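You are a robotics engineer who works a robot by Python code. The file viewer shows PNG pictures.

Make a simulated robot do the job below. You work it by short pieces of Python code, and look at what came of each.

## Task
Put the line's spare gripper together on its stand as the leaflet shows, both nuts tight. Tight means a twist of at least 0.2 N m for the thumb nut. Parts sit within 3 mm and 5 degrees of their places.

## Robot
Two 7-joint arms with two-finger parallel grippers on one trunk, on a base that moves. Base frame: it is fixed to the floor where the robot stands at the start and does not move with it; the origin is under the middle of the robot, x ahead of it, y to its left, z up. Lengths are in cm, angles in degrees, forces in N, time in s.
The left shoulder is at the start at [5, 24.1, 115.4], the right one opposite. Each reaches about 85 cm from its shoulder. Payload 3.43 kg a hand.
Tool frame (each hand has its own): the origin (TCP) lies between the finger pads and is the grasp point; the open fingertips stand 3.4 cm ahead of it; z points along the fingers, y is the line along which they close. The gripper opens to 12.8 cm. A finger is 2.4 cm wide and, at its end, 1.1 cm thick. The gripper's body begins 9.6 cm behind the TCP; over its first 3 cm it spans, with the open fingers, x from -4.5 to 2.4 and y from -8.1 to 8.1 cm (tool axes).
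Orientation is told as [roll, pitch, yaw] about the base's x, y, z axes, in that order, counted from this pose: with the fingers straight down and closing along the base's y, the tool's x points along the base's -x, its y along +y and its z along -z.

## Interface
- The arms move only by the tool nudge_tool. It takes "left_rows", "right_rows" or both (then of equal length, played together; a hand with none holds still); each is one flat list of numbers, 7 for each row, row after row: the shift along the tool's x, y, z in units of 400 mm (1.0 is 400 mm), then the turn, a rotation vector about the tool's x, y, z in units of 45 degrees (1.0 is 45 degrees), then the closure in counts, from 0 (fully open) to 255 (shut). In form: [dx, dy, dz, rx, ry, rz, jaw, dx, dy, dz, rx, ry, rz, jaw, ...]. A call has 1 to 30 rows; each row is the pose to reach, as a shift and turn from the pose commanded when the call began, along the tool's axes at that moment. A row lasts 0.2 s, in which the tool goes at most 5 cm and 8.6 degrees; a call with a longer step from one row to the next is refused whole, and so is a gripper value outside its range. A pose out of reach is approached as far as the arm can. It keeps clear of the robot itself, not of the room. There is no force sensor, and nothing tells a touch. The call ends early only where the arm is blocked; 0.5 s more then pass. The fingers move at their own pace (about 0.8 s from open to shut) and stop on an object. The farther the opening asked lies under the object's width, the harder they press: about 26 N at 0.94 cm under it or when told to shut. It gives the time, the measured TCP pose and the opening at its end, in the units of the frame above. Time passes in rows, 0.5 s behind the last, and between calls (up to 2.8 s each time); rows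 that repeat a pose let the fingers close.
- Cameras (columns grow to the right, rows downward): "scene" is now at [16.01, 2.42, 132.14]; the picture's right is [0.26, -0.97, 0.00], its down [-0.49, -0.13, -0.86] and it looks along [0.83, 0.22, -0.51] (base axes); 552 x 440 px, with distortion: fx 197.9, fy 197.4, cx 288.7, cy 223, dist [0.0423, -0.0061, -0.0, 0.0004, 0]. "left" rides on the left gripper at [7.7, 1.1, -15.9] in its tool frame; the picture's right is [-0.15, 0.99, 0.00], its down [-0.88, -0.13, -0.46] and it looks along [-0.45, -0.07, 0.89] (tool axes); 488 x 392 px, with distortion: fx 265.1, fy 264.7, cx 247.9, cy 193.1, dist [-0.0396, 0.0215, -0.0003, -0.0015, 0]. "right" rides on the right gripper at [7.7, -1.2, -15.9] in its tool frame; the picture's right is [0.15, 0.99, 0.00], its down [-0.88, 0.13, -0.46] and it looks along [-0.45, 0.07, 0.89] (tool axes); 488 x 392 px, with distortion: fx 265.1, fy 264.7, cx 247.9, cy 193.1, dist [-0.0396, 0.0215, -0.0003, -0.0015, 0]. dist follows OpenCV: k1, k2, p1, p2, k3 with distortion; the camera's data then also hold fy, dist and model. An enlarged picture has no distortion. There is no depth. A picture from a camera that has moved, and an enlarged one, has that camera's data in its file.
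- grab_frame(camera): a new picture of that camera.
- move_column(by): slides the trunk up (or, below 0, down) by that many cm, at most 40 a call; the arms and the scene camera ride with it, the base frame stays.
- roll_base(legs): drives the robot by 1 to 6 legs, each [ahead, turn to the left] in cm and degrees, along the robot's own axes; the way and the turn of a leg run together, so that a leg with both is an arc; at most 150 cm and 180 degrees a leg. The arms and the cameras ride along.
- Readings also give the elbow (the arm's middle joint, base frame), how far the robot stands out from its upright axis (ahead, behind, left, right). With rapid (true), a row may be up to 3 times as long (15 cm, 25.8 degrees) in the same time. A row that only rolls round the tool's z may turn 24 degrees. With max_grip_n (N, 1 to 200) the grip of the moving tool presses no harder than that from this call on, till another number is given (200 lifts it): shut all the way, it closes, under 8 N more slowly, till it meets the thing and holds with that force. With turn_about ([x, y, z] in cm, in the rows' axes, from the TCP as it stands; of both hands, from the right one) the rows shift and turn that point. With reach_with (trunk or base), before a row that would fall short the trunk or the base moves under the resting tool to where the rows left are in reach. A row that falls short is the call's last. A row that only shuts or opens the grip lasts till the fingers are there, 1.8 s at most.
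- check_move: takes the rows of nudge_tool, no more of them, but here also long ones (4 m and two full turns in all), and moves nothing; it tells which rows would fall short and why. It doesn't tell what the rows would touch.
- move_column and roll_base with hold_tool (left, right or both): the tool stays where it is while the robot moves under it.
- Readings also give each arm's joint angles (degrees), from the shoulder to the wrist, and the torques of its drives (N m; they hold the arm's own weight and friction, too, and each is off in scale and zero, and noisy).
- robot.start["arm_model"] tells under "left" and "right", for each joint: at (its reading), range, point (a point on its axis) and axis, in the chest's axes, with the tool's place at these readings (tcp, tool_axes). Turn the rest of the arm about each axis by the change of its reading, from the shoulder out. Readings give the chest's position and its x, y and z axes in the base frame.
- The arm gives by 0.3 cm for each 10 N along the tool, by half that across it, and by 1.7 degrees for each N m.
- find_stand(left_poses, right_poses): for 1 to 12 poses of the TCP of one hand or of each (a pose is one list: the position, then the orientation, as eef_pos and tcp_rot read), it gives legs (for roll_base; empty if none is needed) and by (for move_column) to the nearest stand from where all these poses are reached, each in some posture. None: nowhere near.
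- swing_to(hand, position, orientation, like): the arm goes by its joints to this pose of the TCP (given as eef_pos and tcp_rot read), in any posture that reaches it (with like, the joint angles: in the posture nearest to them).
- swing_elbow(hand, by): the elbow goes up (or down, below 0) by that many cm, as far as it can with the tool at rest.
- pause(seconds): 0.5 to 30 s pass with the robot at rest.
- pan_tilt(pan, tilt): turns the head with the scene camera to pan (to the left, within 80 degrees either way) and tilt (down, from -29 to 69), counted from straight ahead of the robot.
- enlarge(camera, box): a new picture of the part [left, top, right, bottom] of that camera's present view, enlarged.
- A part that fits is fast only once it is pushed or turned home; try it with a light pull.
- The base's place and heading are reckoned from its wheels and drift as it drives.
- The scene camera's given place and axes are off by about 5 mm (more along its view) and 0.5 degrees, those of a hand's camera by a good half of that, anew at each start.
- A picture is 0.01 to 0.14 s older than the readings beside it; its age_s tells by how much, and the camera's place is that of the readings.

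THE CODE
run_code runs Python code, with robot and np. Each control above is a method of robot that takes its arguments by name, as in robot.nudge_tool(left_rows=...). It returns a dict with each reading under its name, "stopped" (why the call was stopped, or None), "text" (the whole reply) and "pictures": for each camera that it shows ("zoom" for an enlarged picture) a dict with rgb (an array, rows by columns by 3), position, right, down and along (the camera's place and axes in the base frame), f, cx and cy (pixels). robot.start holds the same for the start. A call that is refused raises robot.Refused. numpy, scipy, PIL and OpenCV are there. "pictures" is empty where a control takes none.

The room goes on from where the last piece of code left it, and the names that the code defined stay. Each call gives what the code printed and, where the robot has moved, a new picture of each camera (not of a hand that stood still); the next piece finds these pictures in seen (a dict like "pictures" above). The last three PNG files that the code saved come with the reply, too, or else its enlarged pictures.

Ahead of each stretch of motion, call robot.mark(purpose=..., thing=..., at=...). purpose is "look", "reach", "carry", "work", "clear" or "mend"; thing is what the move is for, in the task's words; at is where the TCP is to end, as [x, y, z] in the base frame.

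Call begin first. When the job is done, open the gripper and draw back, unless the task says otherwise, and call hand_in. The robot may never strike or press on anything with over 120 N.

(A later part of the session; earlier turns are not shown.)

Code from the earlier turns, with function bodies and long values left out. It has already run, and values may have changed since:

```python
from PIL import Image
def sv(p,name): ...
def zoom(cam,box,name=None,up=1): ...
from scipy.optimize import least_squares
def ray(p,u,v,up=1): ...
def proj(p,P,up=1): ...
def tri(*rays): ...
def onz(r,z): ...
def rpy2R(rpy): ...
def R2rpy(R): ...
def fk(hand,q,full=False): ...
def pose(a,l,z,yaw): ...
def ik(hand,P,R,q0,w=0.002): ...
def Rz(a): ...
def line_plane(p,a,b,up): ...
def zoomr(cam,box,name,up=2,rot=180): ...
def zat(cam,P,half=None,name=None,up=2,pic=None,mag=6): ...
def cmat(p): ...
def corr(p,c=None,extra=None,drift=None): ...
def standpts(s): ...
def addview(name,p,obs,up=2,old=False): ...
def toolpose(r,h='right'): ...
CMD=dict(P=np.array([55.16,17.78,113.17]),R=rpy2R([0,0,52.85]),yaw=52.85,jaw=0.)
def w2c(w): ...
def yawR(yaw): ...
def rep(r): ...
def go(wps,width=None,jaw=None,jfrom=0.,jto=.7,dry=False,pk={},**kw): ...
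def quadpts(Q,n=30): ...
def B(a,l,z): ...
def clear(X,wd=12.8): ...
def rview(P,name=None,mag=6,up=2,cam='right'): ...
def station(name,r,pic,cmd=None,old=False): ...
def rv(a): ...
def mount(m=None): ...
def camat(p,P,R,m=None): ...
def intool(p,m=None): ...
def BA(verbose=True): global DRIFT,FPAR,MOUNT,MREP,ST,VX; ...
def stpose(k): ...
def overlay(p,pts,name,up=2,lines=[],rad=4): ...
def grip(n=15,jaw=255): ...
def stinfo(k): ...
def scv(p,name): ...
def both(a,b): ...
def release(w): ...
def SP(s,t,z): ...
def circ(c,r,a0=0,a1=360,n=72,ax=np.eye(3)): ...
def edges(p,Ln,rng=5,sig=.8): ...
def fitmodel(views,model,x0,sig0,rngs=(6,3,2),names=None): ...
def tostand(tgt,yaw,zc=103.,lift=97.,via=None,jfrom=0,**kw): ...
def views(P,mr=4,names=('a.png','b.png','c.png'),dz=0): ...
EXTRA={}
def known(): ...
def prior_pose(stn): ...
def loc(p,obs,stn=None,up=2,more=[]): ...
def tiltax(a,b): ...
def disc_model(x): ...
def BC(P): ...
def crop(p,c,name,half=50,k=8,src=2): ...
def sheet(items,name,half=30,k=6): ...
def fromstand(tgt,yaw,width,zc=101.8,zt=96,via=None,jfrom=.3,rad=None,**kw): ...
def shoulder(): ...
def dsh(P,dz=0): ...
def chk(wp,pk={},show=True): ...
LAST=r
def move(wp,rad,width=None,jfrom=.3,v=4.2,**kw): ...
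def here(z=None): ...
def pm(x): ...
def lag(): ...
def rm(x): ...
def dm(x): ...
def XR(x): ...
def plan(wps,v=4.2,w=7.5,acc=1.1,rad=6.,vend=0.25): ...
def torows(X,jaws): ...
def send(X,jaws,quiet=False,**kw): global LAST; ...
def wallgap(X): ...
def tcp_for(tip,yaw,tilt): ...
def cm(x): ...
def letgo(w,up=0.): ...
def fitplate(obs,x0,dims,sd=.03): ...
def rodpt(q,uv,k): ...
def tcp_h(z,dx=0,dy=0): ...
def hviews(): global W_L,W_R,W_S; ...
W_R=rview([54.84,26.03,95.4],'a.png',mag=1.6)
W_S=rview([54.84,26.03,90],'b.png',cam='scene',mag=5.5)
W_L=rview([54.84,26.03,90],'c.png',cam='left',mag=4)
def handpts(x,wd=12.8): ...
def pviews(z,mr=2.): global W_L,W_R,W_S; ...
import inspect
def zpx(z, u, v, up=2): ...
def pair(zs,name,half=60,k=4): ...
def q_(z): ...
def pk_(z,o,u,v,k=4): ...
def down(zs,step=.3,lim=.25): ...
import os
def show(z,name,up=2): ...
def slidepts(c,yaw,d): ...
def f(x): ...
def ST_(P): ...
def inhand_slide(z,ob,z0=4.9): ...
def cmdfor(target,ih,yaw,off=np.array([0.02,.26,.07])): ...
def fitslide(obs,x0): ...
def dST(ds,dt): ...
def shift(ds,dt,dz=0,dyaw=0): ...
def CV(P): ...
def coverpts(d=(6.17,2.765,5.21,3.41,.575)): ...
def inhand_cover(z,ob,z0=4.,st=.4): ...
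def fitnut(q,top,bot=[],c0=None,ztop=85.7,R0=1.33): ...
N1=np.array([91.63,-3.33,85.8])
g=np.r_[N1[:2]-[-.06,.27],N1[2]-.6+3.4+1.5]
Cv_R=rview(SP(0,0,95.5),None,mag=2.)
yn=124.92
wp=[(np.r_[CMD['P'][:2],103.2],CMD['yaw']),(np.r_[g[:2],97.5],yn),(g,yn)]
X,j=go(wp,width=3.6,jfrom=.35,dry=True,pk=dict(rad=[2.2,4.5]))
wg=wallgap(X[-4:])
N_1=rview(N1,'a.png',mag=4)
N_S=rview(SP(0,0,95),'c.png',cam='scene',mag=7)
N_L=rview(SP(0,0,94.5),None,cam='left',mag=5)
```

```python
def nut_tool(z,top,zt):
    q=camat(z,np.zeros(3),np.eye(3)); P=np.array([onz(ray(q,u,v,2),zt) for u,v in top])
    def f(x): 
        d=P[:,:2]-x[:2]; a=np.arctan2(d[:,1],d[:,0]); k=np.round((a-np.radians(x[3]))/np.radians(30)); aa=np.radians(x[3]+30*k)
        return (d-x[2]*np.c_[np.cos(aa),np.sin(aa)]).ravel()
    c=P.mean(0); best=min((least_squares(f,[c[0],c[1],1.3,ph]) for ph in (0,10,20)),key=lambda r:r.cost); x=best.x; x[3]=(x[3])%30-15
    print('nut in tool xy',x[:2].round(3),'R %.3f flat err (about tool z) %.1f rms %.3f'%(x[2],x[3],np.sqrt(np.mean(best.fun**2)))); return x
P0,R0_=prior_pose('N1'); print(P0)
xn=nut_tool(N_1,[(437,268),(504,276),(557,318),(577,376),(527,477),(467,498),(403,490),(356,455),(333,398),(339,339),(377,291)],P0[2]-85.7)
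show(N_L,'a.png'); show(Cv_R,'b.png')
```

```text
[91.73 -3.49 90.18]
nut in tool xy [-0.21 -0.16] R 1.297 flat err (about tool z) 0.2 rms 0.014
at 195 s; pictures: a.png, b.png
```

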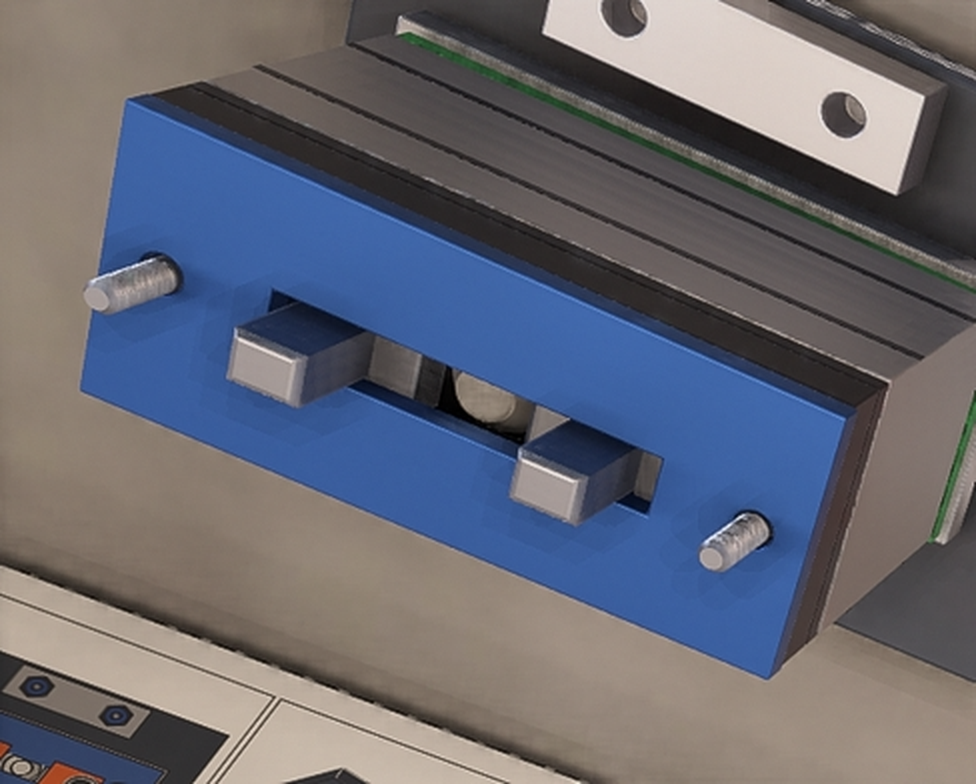

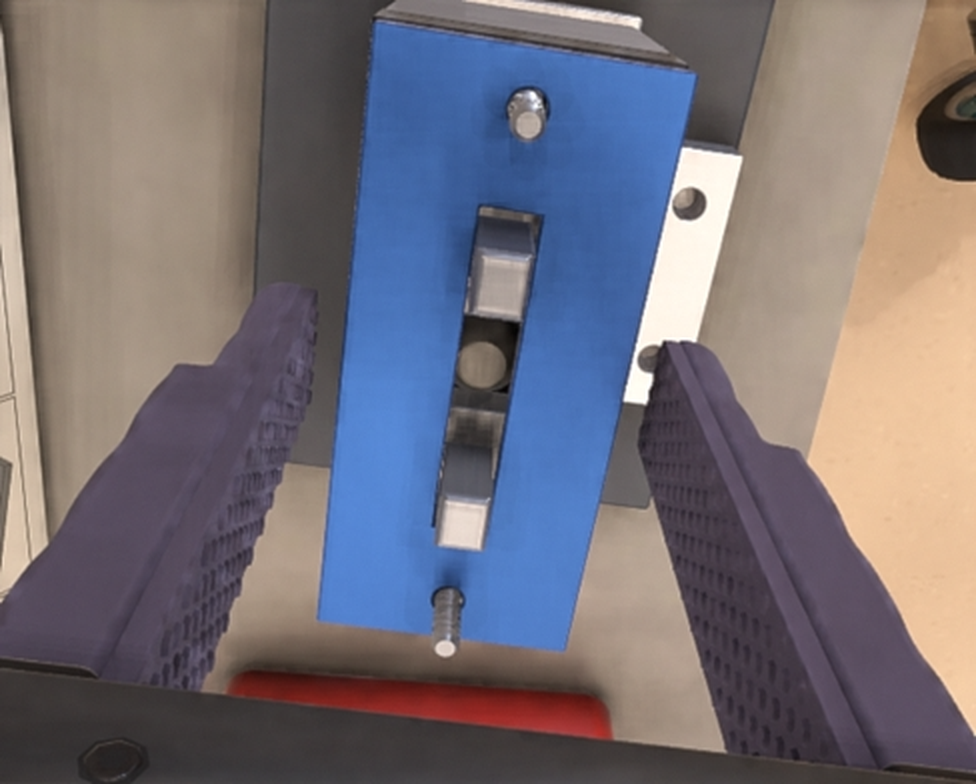

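```python
qR=loc(Cv_R,{'rodR':(527,123),'rodL':(445,649),'holeR':(689,202),'blkFR':(742,154)},'Cv')
qS=loc(N_S,{'rodL':(186,427),'rodR':(861,349)})
qL=loc(N_L,{'rodR':(96,298),'rodL':(713,557),'holeL':(843,115)})
for nm,rs in {'cBR':[ray(qR,375,19,2),ray(qS,939,255,2),ray(qL,80,389,2)],'cFR':[ray(qR,697,73,2),ray(qS,936,563,2),ray(qL,125,99,2)],'cFL':[ray(qR,566,650,2),ray(qS,117,656,2),ray(qL,846,418,2)],'cBL':[ray(qR,318,619,2),ray(qS,190,333,2),ray(qL,769,680,2)],
  'postR':[ray(qR,499,286,2),ray(qS,689,368,2),ray(qL,264,368,2)],'postL':[ray(qR,462,525,2),ray(qS,378,399,2),ray(qL,547,489,2)]}.items():
    P,e=tri(*rs); EXTRA[nm]=P; print(nm,ST_(P),e)
P=CMD['P']+CMD['R']@np.array([xn[0],xn[1],0]); y=CMD['yaw']-.2
send([np.r_[P[:2],z,y] for z in (89.8,89.3,88.85,88.55)],[CMD['jaw']]*4)
N_2=rview(N1,'a.png',mag=4); station('N2',LAST,N_2,CMD)
```

```text
right loc [ 0.02  0.11 -0.05  0.02  0.05 -0.04] res [-0.2  0.  -0.2 -0.5  0.1  0.2  0.2  0.5]
Cv true [54.94 26.26 98.02] true-cmd [ 0.03  0.31 -0.03] [ 0.29 -0.13 -0.37]
scene loc [-0.02 -0.03 -0.02  0.03 -0.02  0.09] res [-0.1 -0.2  0.1  0.2]
left loc [0.   0.   0.06 0.01 0.07 0.03] res [ 0.3 -0.  -0.3  0.2 -0.1 -0.2]
cBR [-6.22  2.69 95.2 ] [0.021, 0.012, 0.016]
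cFR [-6.18 -2.83 95.2 ] [0.016, 0.022, 0.017]
cFL [ 6.2  -2.77 95.21] [0.031, 0.016, 0.027]
cBL [ 6.19  2.8  95.2 ] [0.04, 0.022, 0.019]
postR [-2.5   0.03 96.87] [0.008, 0.012, 0.016]
postL [ 2.3   0.05 96.91] [0.025, 0.043, 0.027]
t 196.2 cmd [91.7  -3.34 88.55] 124.72 meas-cmd [-0.25  0.22 -0.04] [-0.11  0.16  0.08] w 3.57 
   q [64.4, 82.8, -79.8, 82.2, 89.0, -74.7, -72.8] tq [7.41, 4.58, 5.21, 0.34, -0.06, 0.04, 0.17] chest [22.53, 0.01, 122.37] elbow [72.21, -24.51, 119.97]
at 196 s; pictures: scene, right, a.png
```

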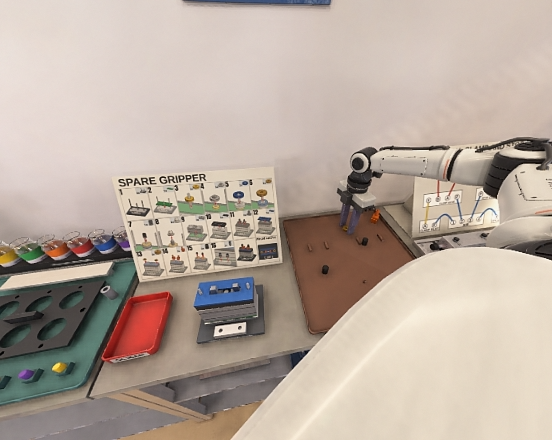

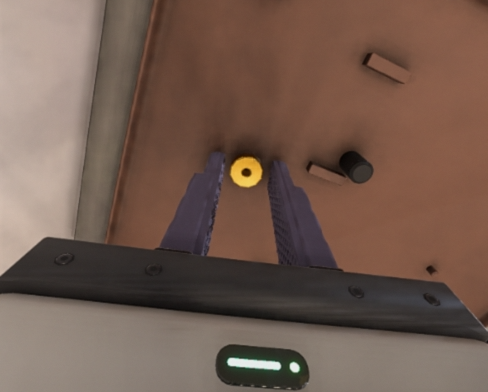

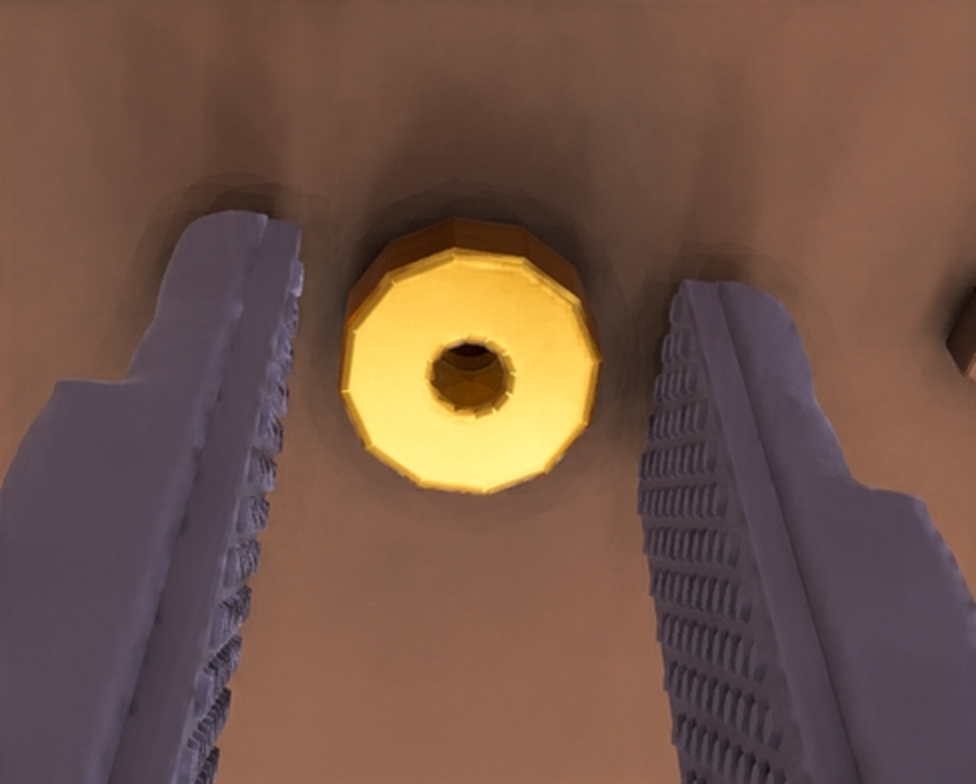

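```python
P0,R0_=prior_pose('N2'); print(P0)
xn=nut_tool(N_2,[(454,248),(525,257),(581,300),(602,363),(588,424),(548,472),(486,494),(419,487),(367,449),(341,390),(349,327),(390,274)],P0[2]-85.7)
if abs(xn[0])<.08:
    grip(20)
    N_3=rview(N1,'a.png',mag=4); station('N3',LAST,N_3,CMD)
def rollrows(angs,dz,jaw):
    rows=[]
    for a,d in zip(angs,dz): rows+=[0,0,d/40,0,0,a/45,float(jaw)]
    return [float(v) for v in rows]
a=-np.arange(1,5)*23.
print(robot.check_move(right_rows=rollrows(a,np.zeros(4),255))['text'])
print(robot.check_move(right_rows=rollrows(a,-np.arange(1,5)*.02,255))['text'])
a=np.arange(1,11)*23.
print(robot.check_move(right_rows=rollrows(a,np.zeros(10),255))['text'])
```

```text
[91.52 -3.2  88.48]
nut in tool xy [ 0.12 -0.06] R 1.282 flat err (about tool z) -0.2 rms 0.013
every row is in reach
every row is in reach
every row is in reach
at 196 s; pictures: scene
```

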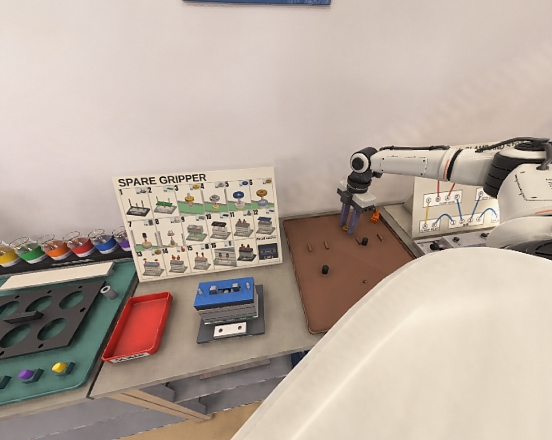

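```python
grip(20)
N_3=rview(N1,'a.png',mag=5); station('N3',LAST,N_3,CMD); print(prior_pose('N3')[0])
N_3S=rview(N1,'b.png',cam='scene',mag=14)
```

```text
t 197.2 cmd [91.7  -3.34 88.55] 124.72 meas-cmd [-0.05  0.18  0.06] [-0.11  0.16  0.08] w 2.46 
   q [64.5, 82.7, -79.7, 81.9, 89.0, -74.8, -72.9] tq [7.62, 4.25, 5.43, -0.16, -0.01, -0.04, 0.09] chest [22.53, 0.02, 122.37] elbow [72.21, -24.51, 119.97]
[91.67 -3.18 88.56]
at 197 s; pictures: scene, right, a.png, b.png
```

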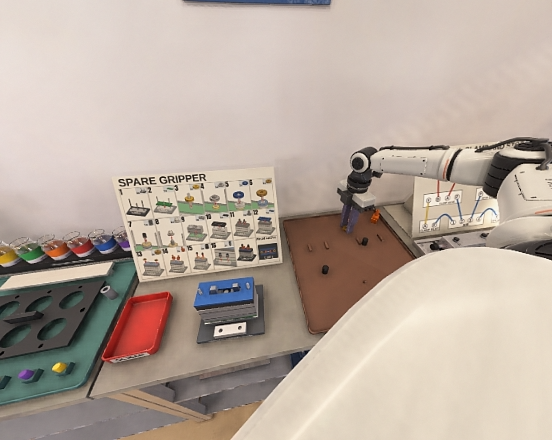

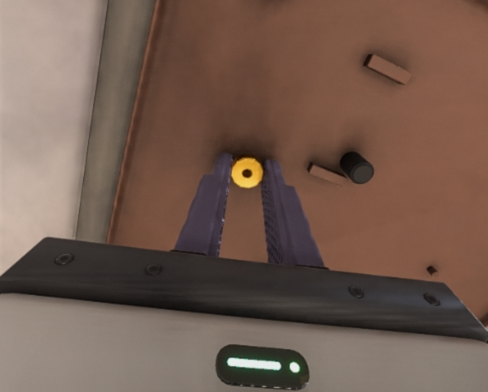

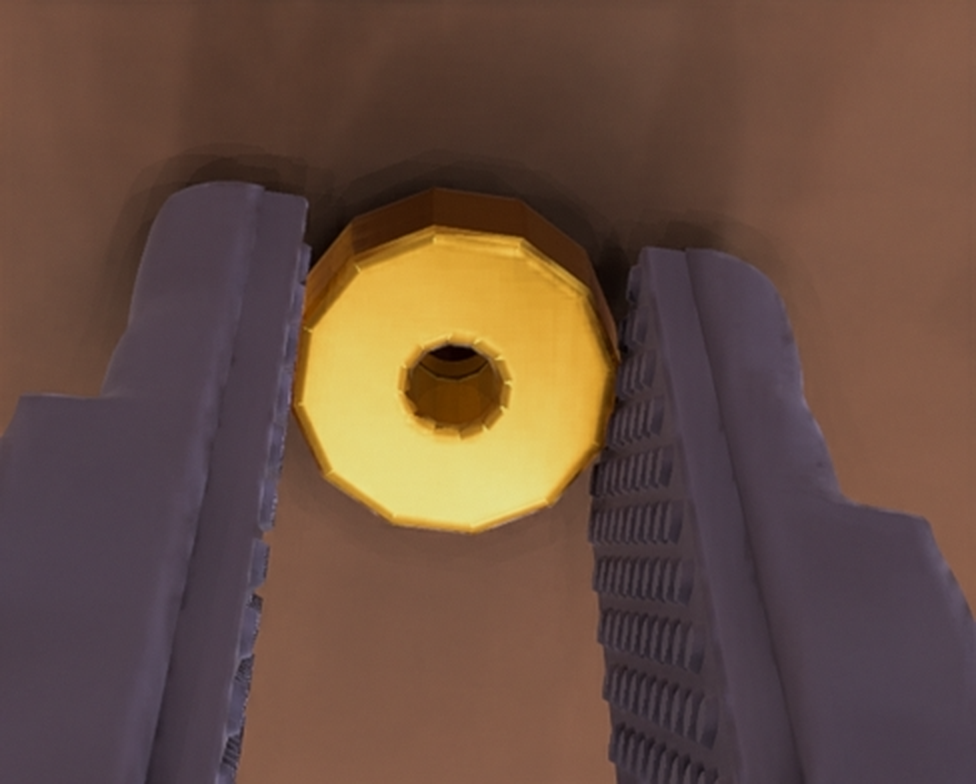

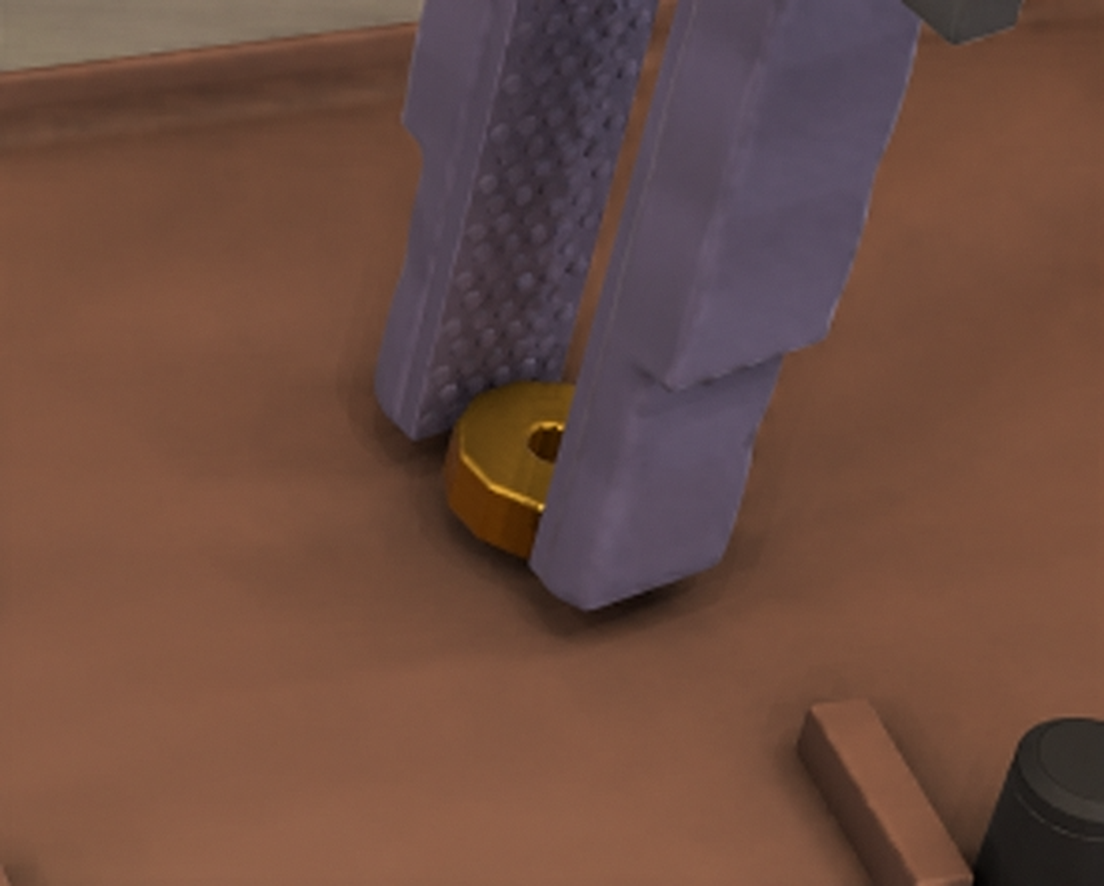

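```python
xn=nut_tool(N_3,[(434,227),(523,236),(592,291),(618,367),(601,446),(550,506),(474,533),(391,524),(327,478),(294,403),(302,325),(354,259)],88.58-85.7)
yw=283.
INUT=np.array([xn[0],xn[1],4.15])
h=cmdfor(SP(5.22,0,96.92+.5),INUT,yw,off=np.array([0.0,.29,.03])); print(h)
robot.mark(purpose='carry',thing='thumb nut',at=list(h-[0,0,.6]))
p0=CMD['P']
wp=[(np.r_[p0[:2],95.],CMD['yaw']),(np.r_[.5*(h[:2]+p0[:2])+[-3,-3],102.5],200),(np.r_[h[:2],104.5],yw),(h,yw)]
X,j=go(wp,dry=True,pk=dict(rad=[3,8,1.8]));print(X.round(1)); print('wall',wallgap(X),'leaf',clear(X,3))
assert wallgap(X)>2.5
move(wp,[3,8,1.8])
def nviews(s,mr=2.2):
    global W_R,W_S,W_L
    W_R=rview(SP(s*.6,0,96),'a.png',mag=mr); W_S=rview(SP(s*.4,0,95.5),'b.png',cam='scene',mag=6.5); W_L=rview(SP(s*.4,0,95.5),'c.png',cam='left',mag=5); station('W',LAST,W_R,CMD)
nviews(5.22)
```

```text
nut in tool xy [0.02 0.01] R 1.286 flat err (about tool z) -0.4 rms 0.015
[ 53.37  30.93 101.54]
[[ 91.7  -3.3  89.3 124.7   0. ]
 [ 91.7  -3.3  91.1 124.7   0. ]
 [ 91.5  -3.2  93.9 125.4   0. ]
 [ 89.6  -2.   95.7 131.7   0. ]
 [ 87.5  -0.7  96.4 139.    0. ]
 [ 85.3   0.7  97.1 146.3   0. ]
 [ 83.2   2.1  97.9 153.6   0. ]
 [ 81.    3.5  98.6 160.9   0. ]
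 [ 78.9   4.8  99.3 168.2   0. ]
 [ 76.8   6.2 100.1 175.5   0. ]
 [ 74.6   7.6 100.8 182.8   0. ]
 [ 72.5   8.9 101.5 190.1   0. ]
 [ 70.5  10.4 102.1 197.4   0. ]
 [ 68.7  12.  102.5 204.7   0. ]
 [ 67.2  13.7 102.8 212.    0. ]
 [ 65.8  15.5 103.  219.2   0. ]
 [ 64.4  17.2 103.1 226.5   0. ]
 [ 62.9  19.  103.3 233.8   0. ]
 [ 61.5  20.8 103.5 241.1   0. ]
 [ 60.1  22.5 103.7 248.4   0. ]
 [ 58.7  24.3 103.8 255.7   0. ]
 [ 57.3  26.1 104.  263.    0. ]
 [ 55.8  27.9 104.2 270.3   0. ]
 [ 54.5  29.5 104.4 277.2   0. ]
 [ 53.5  30.7 104.1 282.2   0. ]
 [ 53.4  30.9 102.3 283.    0. ]
 [ 53.4  30.9 101.5 283.    0. ]]
wall 3.9 leaf 11.3
rows 27 leaflet 10.1 dmin 33.3 dmax 48.4 every row is in reach
t 203.0 cmd [ 53.37  30.93 101.54] 283.00 meas-cmd [-0.04  0.16 -0.05] [ 0.19  0.04 -0.1 ] w 2.45 
   q [86.8, 22.5, -79.7, 99.0, 88.3, -99.3, -153.9] tq [13.22, 0.46, 5.59, 0.42, 0.04, 0.02, 0.09] chest [22.41, -0.05, 121.54] elbow [70.24, 6.99, 120.35]
at 203 s; pictures: scene, right, a.png, b.png, c.png
```

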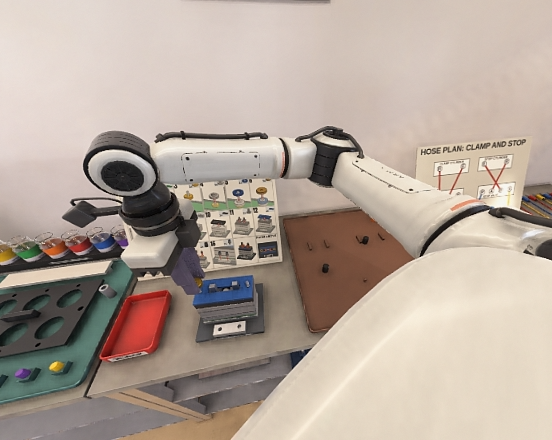

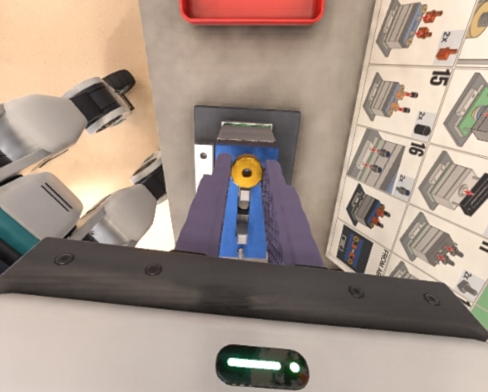

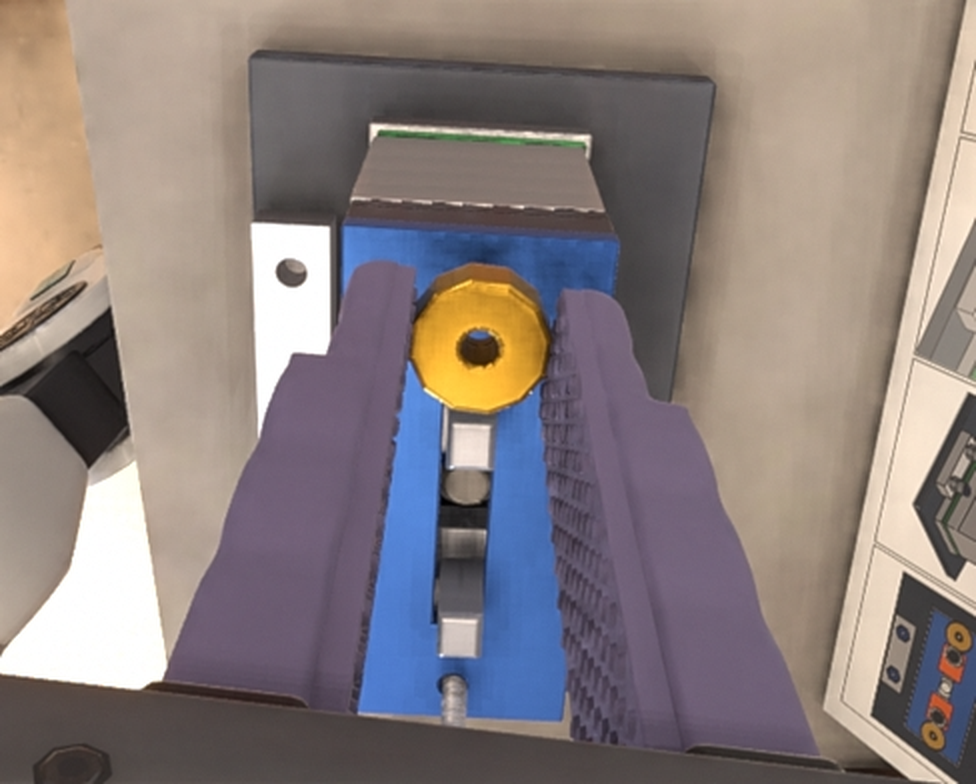

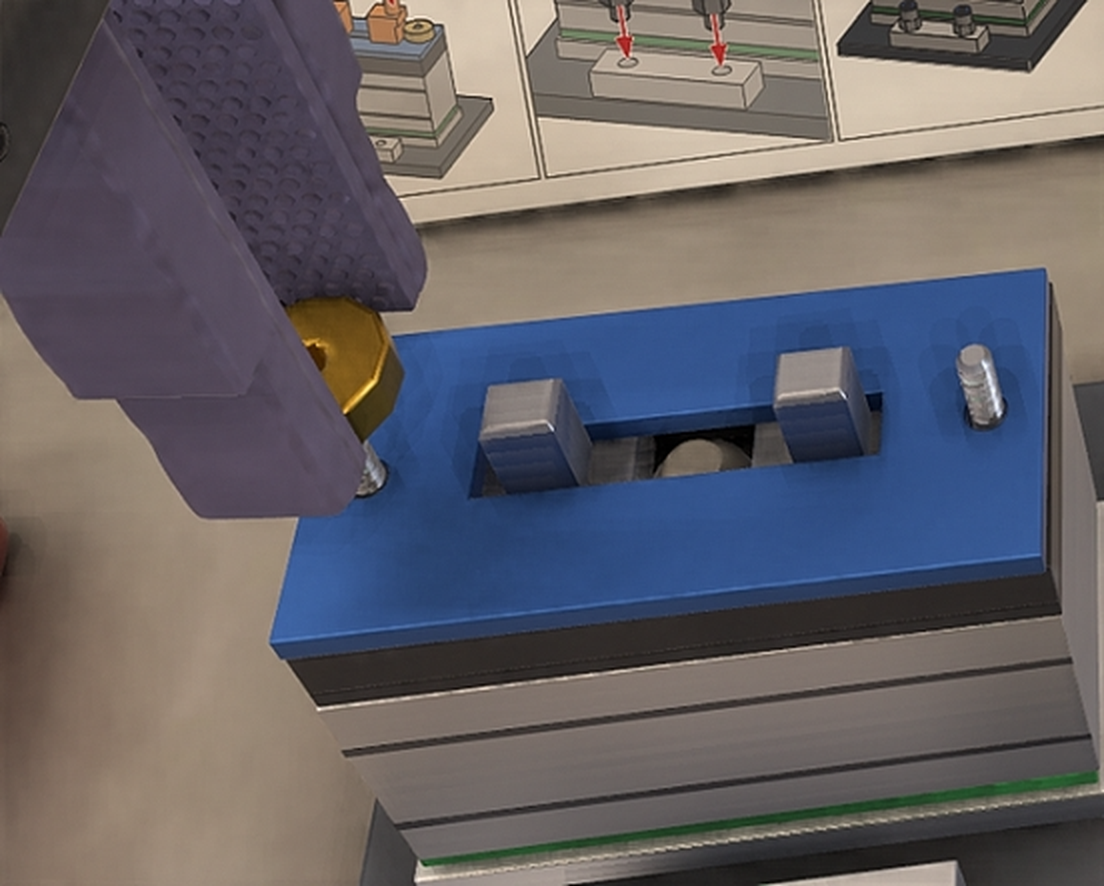

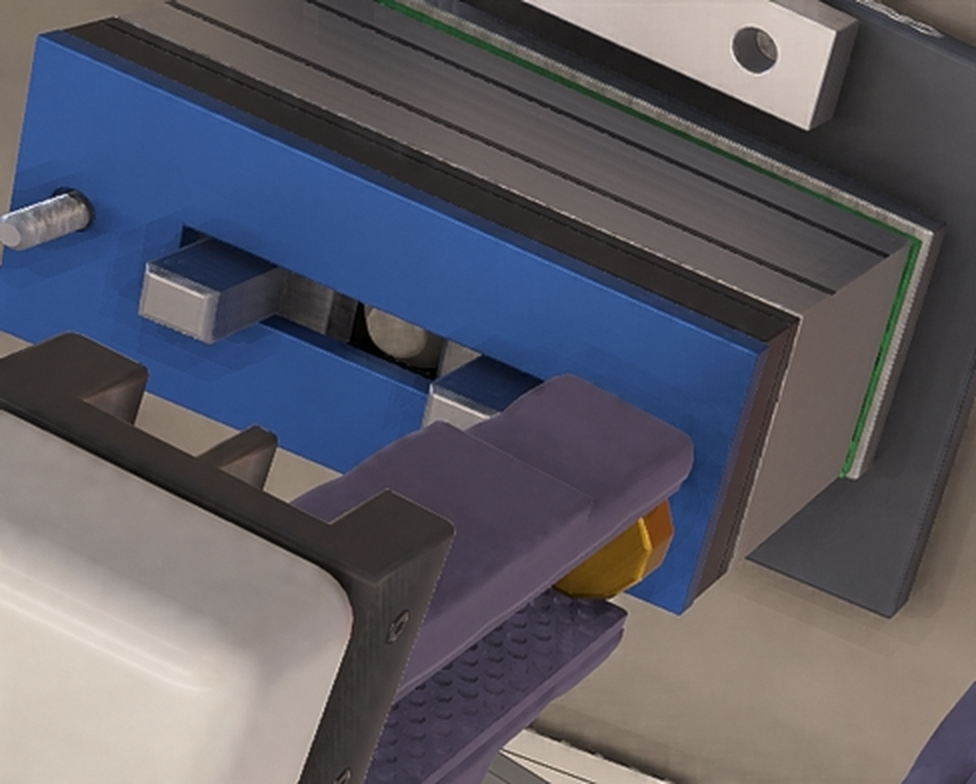

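```python
qR=loc(W_R,{'cFL':(342,225),'cBL':(619,238),'cBR':(562,720),'postL':(470,446),'postR':(459,637),'holeL':(291,272),'blkFL':(251,223),'plFL':(371,124),'plBL':(591,134)},'W')
qS=loc(W_S,{'cFL':(271,641),'cFR':(1042,555),'cBR':(1046,269),'rodR':(974,356),'postL':(521,403),'postR':(814,372)})
qL=loc(W_L,{'cFR':(37,37),'cFL':(757,355),'cBL':(680,614),'rodR':(9,233),'postR':(176,305),'holeL':(754,49)})
P,R=stpose('W'); c=P+R@np.array([xn[0],xn[1],88.58-85.7]); print('nut ring top',ST_(c))
def nutlines(c,ph,R=1.3):
    t=circ(c,R,ph,ph+360,13); return [t,t-[0,0,.92]]
ph=CMD['yaw']+15
overlay(qS,[c+[0,0,.1]],'b.png',lines=nutlines(c,ph)); overlay(qL,[c+[0,0,.1]],'c.png',lines=nutlines(c,ph)); overlay(qR,[c+[0,0,.1]],'a.png',lines=nutlines(c,ph)[:1])
ims=[Image.open('a.png').crop((380,240,580,440)),Image.open('b.png').crop((230,270,430,470)),Image.open('c.png').crop((510,450,710,650))]
S=Image.new('RGB',(1500,500))
for i,im in enumerate(ims): S.paste(im.resize((500,500),Image.BICUBIC),(500*i,0))
S.save('a.png'); os.remove('b.png'); os.remove('c.png')
```

```text
right loc [ 0.17  0.03  0.01  0.05  0.01 -0.09] res [-0.2  0.2 -0.   1.5 -0.7  0.7  1.  -0.5  0.5 -0.3  0.  -0.   0.1 -0.6 -0.2 -1.  -0.2  0.3]
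W true [ 53.48  31.14 101.52] true-cmd [ 0.11  0.21 -0.02] [ 0.22  0.05 -0.26]
scene loc [-0.05 -0.04 -0.06  0.05 -0.04 -0.07] res [ 0.6  0.1  0.3  0.   0.8  0.  -0.  -0.5 -0.7 -0.2 -1.2  0.4]
left loc [ 0.03 -0.05 -0.01 -0.04  0.07 -0.  ] res [ 0.1 -1.2 -0.3 -1.1  0.2  0.3 -0.   0.7 -0.1  0.1  0.   0.7]
nut ring top [ 5.12  0.08 98.64]
at 203 s; pictures: a.png
```

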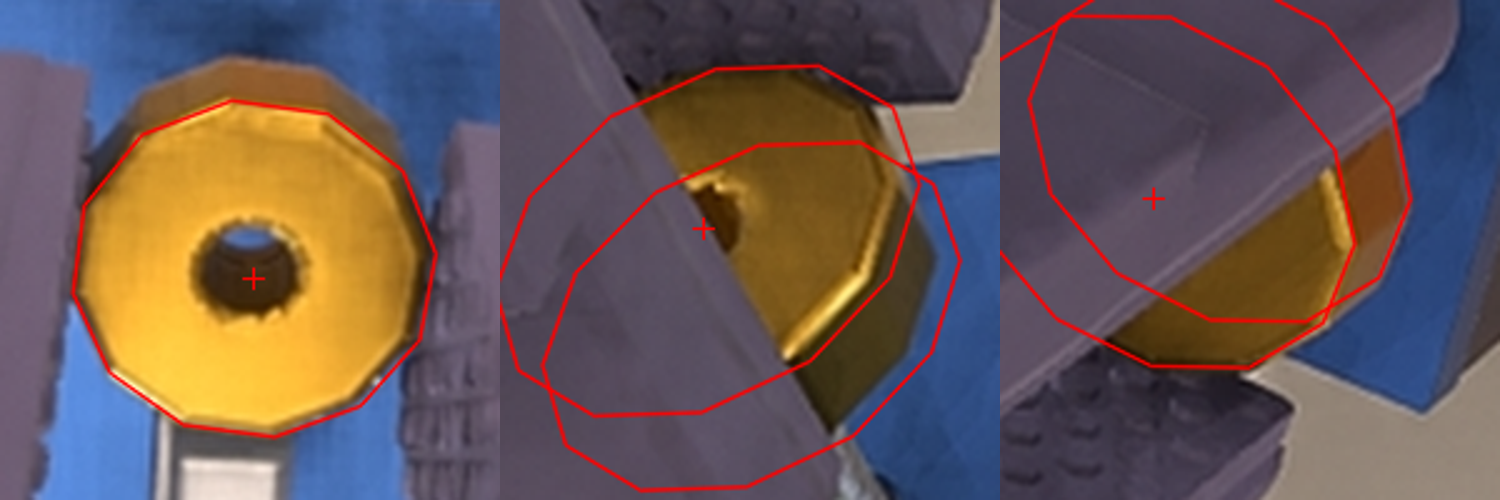

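```python
def fitnut3(obs,c0,ph0,show=True):
    # obs: (cam, top uv list, bottom uv list)
    def pts(x): t=circ(x[:3],x[4],x[3],x[3]+330,12); return t,t-[0,0,x[5]]
    def f(x):
        t,b=pts(x); o=[]
        for q,tp,bt in obs:
            for U,Pp in ((tp,t),(bt,b)):
                if len(U):
                    uv=proj(q,Pp,2); 
                    for u in U: d=uv-u; o.append(d[np.argmin((d**2).sum(1))]/1.5)
        return np.r_[np.concatenate(o),(x[4]-1.295)/.015,(x[5]-.92)/.05,(x[2]-c0[2])/.1]
    r=least_squares(f,np.r_[c0,ph0,1.295,.92],loss='soft_l1',f_scale=2); print('nut',ST_(r.x[:3]),r.x[3:],'res',np.round(r.fun[:-3]*1.5,0) if show else ''); return r.x
x=fitnut3([(qR,[(472,280),(510,286),(539,309),(552,342),(546,376),(522,402),(488,414),(452,410),(423,389),(409,356),(413,322),(436,294)],[]),
 (qS,[(378,313),(389,340),(377,379),(346,414)],[(404,373),(394,410),(363,441)]),(qL,[(651,548),(640,579),(610,597)],[(673,529),(661,561)])],c,ph)
```

```text
nut [ 5.18  0.05 98.76] [297.89   1.28   0.93] res [-1.  0. -1. -0. -1. -1. -1. -1. -1. -1. -0. -1. -0. -1. -0. -2. -1. -1. -1.  0. -1. -0. -1. -0.  1. -1.  1.  2.  1. -1.  0. -3.  2. -0.  1. -1.  1.  1. -0.
  1. -2.  1. -1.  1.  0.  2. -0.  1.]
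at 203 s; pictures: none, as the robot has not moved
```

```python
P=CMD['P']+dST(.05,-.05); y=CMD['yaw']
send([np.r_[P[:2],z,y] for z in (101.35,101.1,100.9,100.7)],[255]*4); print('lag',lag())
nviews(5.22)
```

```text
t 204.1 cmd [ 53.31  30.97 100.7 ] 283.00 meas-cmd [0.07 0.13 0.02] [ 0.19  0.04 -0.2 ] w 2.45 
   q [85.9, 22.4, -80.2, 99.0, 87.5, -98.5, -153.8] tq [13.45, 0.31, 5.58, 0.46, -0.02, 0.05, 0.11] chest [22.42, -0.06, 121.54] elbow [70.25, 6.8, 119.71]
lag 0.01999999999999602
at 204 s; pictures: scene, right, a.png, b.png, c.png
```

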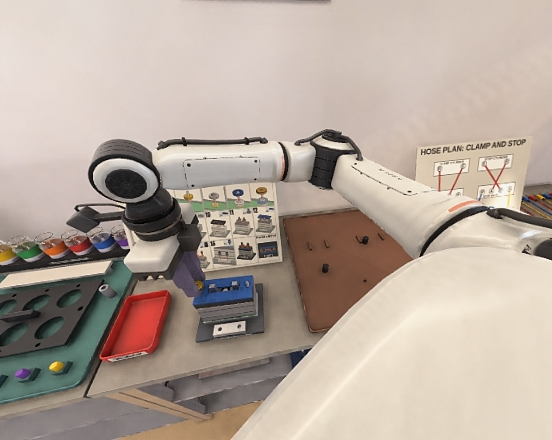

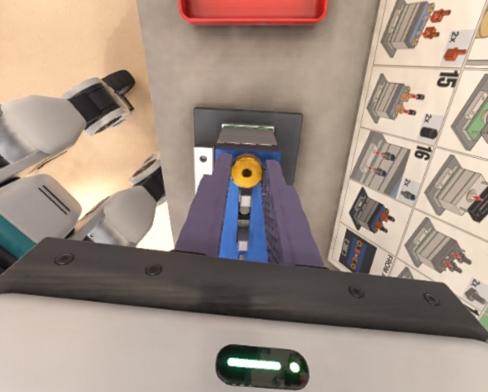

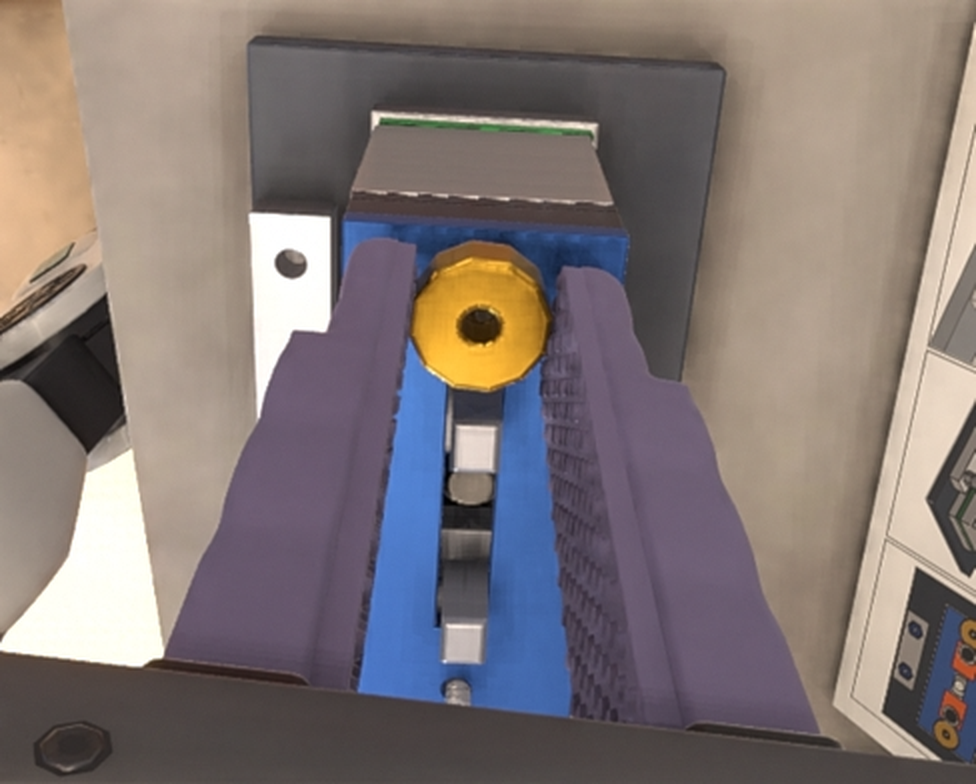

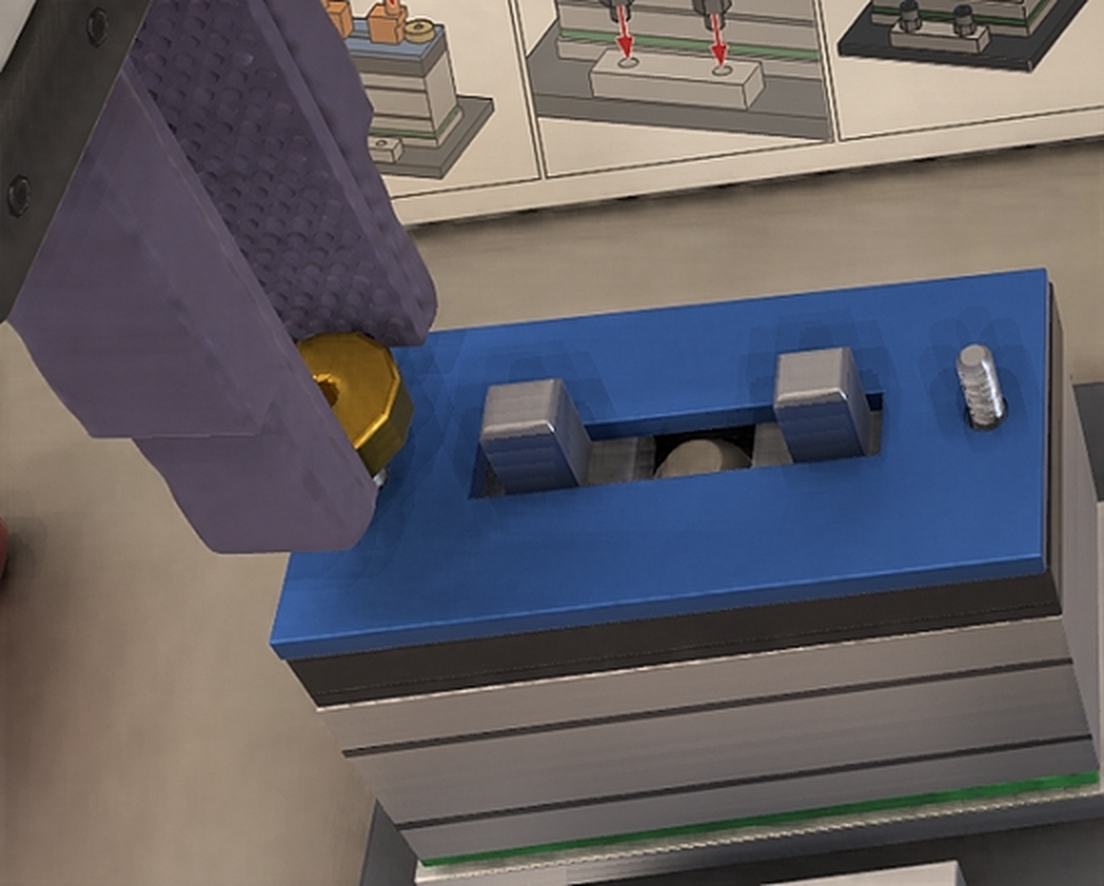

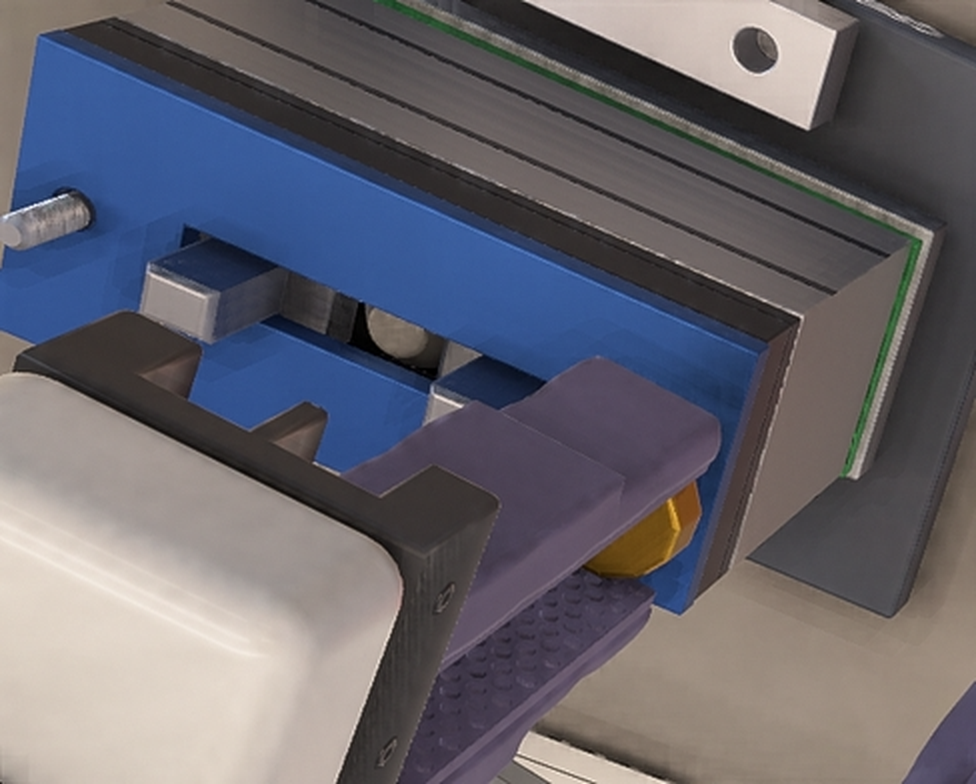

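```python
down([100.35,100.0,99.7],step=.18,lim=.13)
nviews(5.22)
zN=rview(SP(5.22,0,97.3),'a.png',mag=7)
```

```text
z 100.35 lag 0.03 xy [0.01 0.18] [13.41, 0.19, 5.59, 0.58]
z 100.0 lag -0.01 xy [-0.07  0.15] [13.54, 0.28, 5.66, 0.62]
z 99.7 lag 0.18 xy [-0.03  0.19] [12.42, -0.35, 4.71, 0.24]
at 206 s; pictures: scene, right, b.png, c.png, a.png
```

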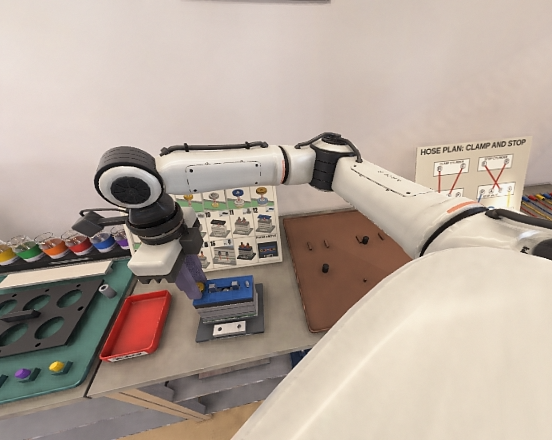

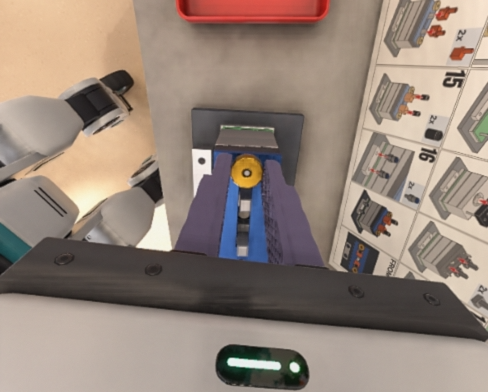

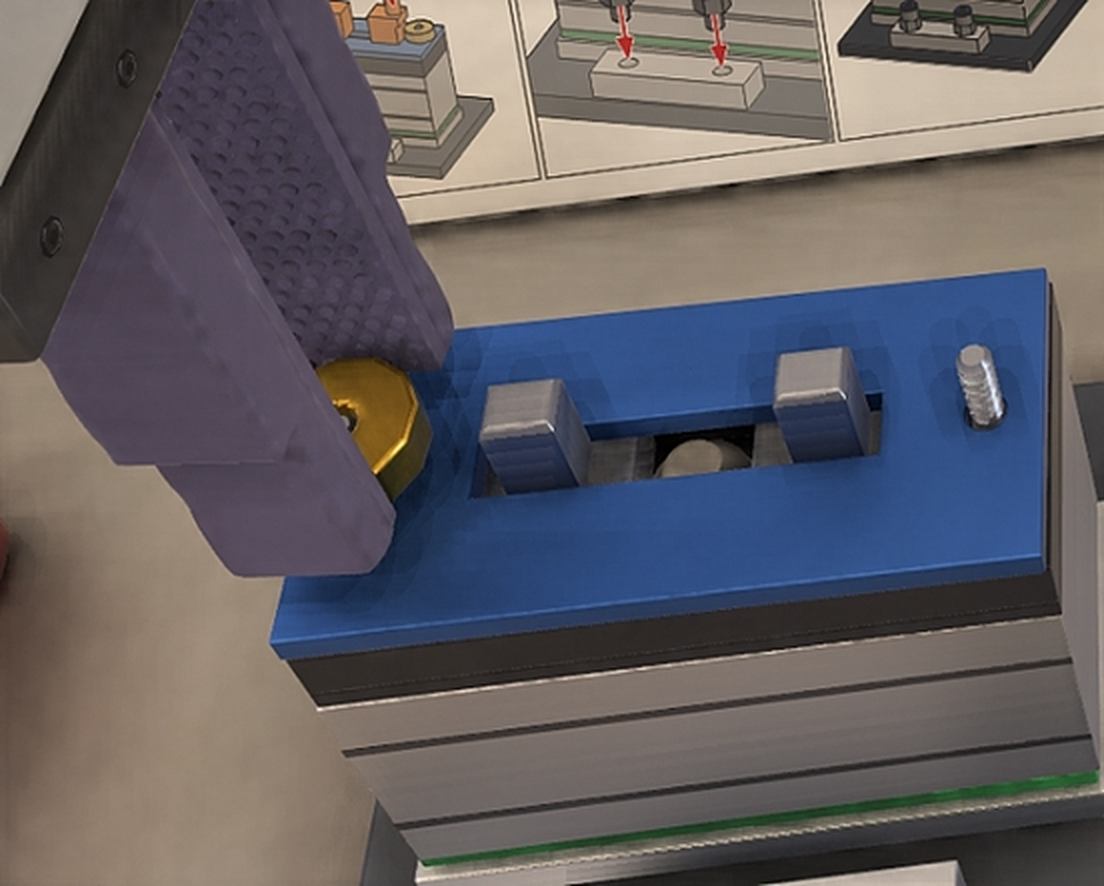

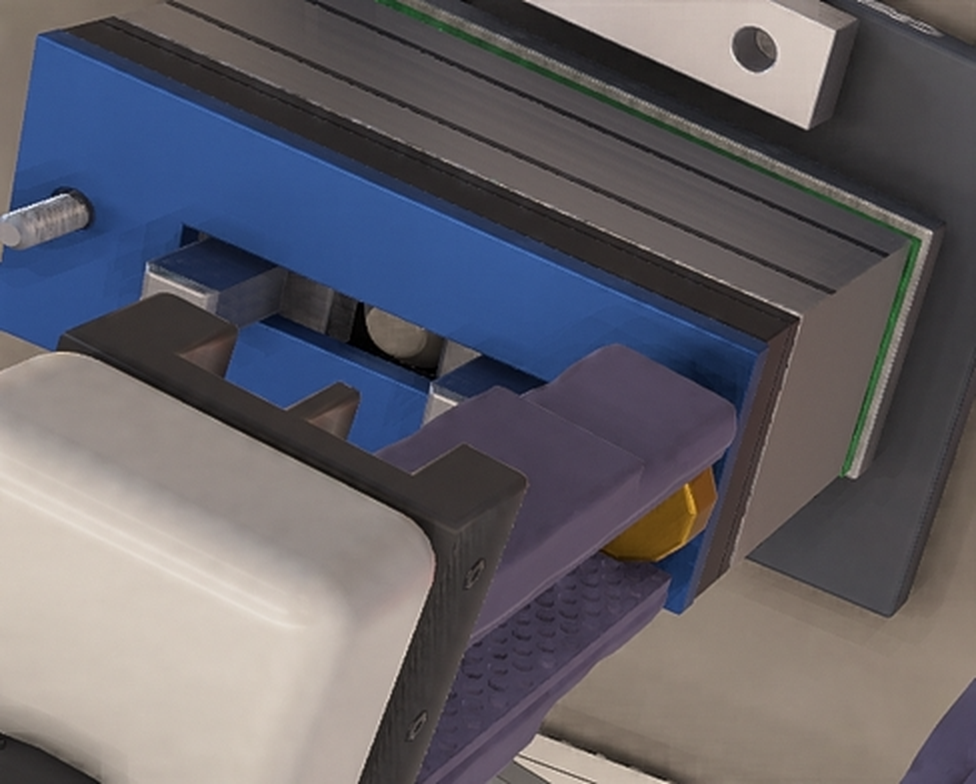

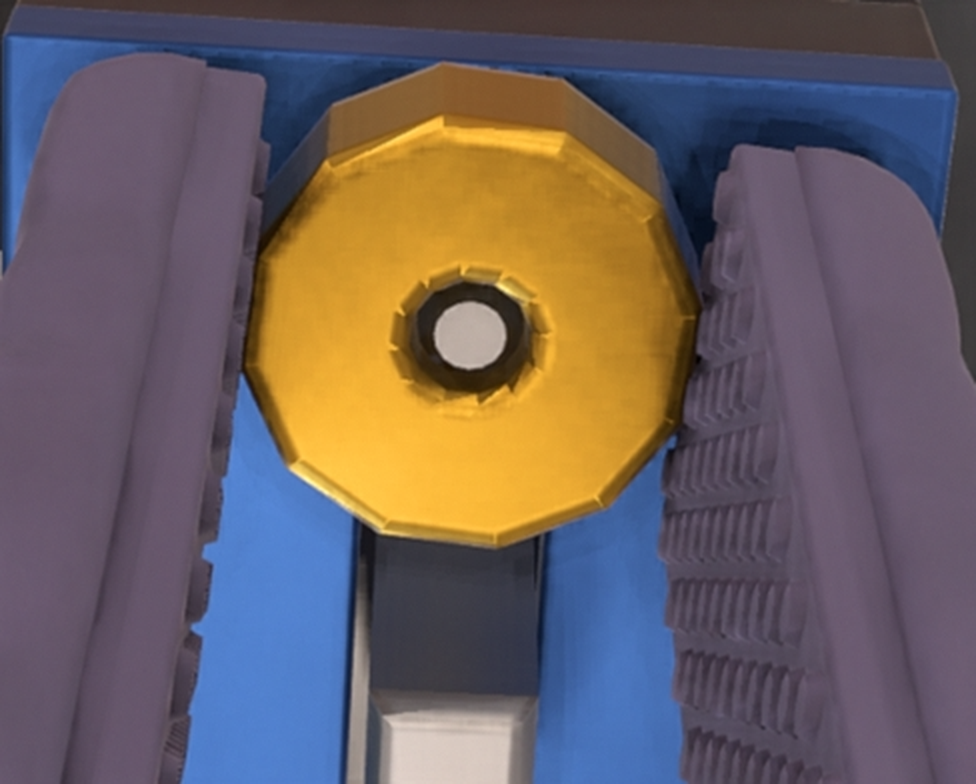

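```python
def rollX(y0,y1,P=None,step=20.):
    P=CMD['P'] if P is None else P; n=int(np.ceil(abs(y1-y0)/step)); 
    return [np.r_[P,y,0.] for y in np.linspace(y0,y1,n+1)[1:]]
robot.mark(purpose='work',thing='thumb nut',at=list(CMD['P']))
X=rollX(283,247,step=12); send(X,[255]*len(X)); print('lag',lag())
zN=rview(SP(5.22,0,97.),'a.png',mag=5); zS=rview(SP(4.5,0,96.5),'b.png',cam='scene',mag=12); zL=rview(SP(4.5,0,96.5),'c.png',cam='left',mag=10)
```

```text
t 207.1 cmd [53.31 30.97 99.7 ] 247.00 meas-cmd [-0.06  0.21  0.17] [-0.04 -0.09 -0.1 ] w 2.44 
   q [84.0, 22.2, -79.5, 99.0, 85.7, -99.0, -118.1] tq [12.29, -0.43, 4.86, 0.48, -0.01, 0.08, 0.15] chest [22.41, -0.07, 121.54] elbow [70.23, 6.87, 118.83]
lag 0.1700000000000017
at 207 s; pictures: scene, right, a.png, b.png, c.png
```

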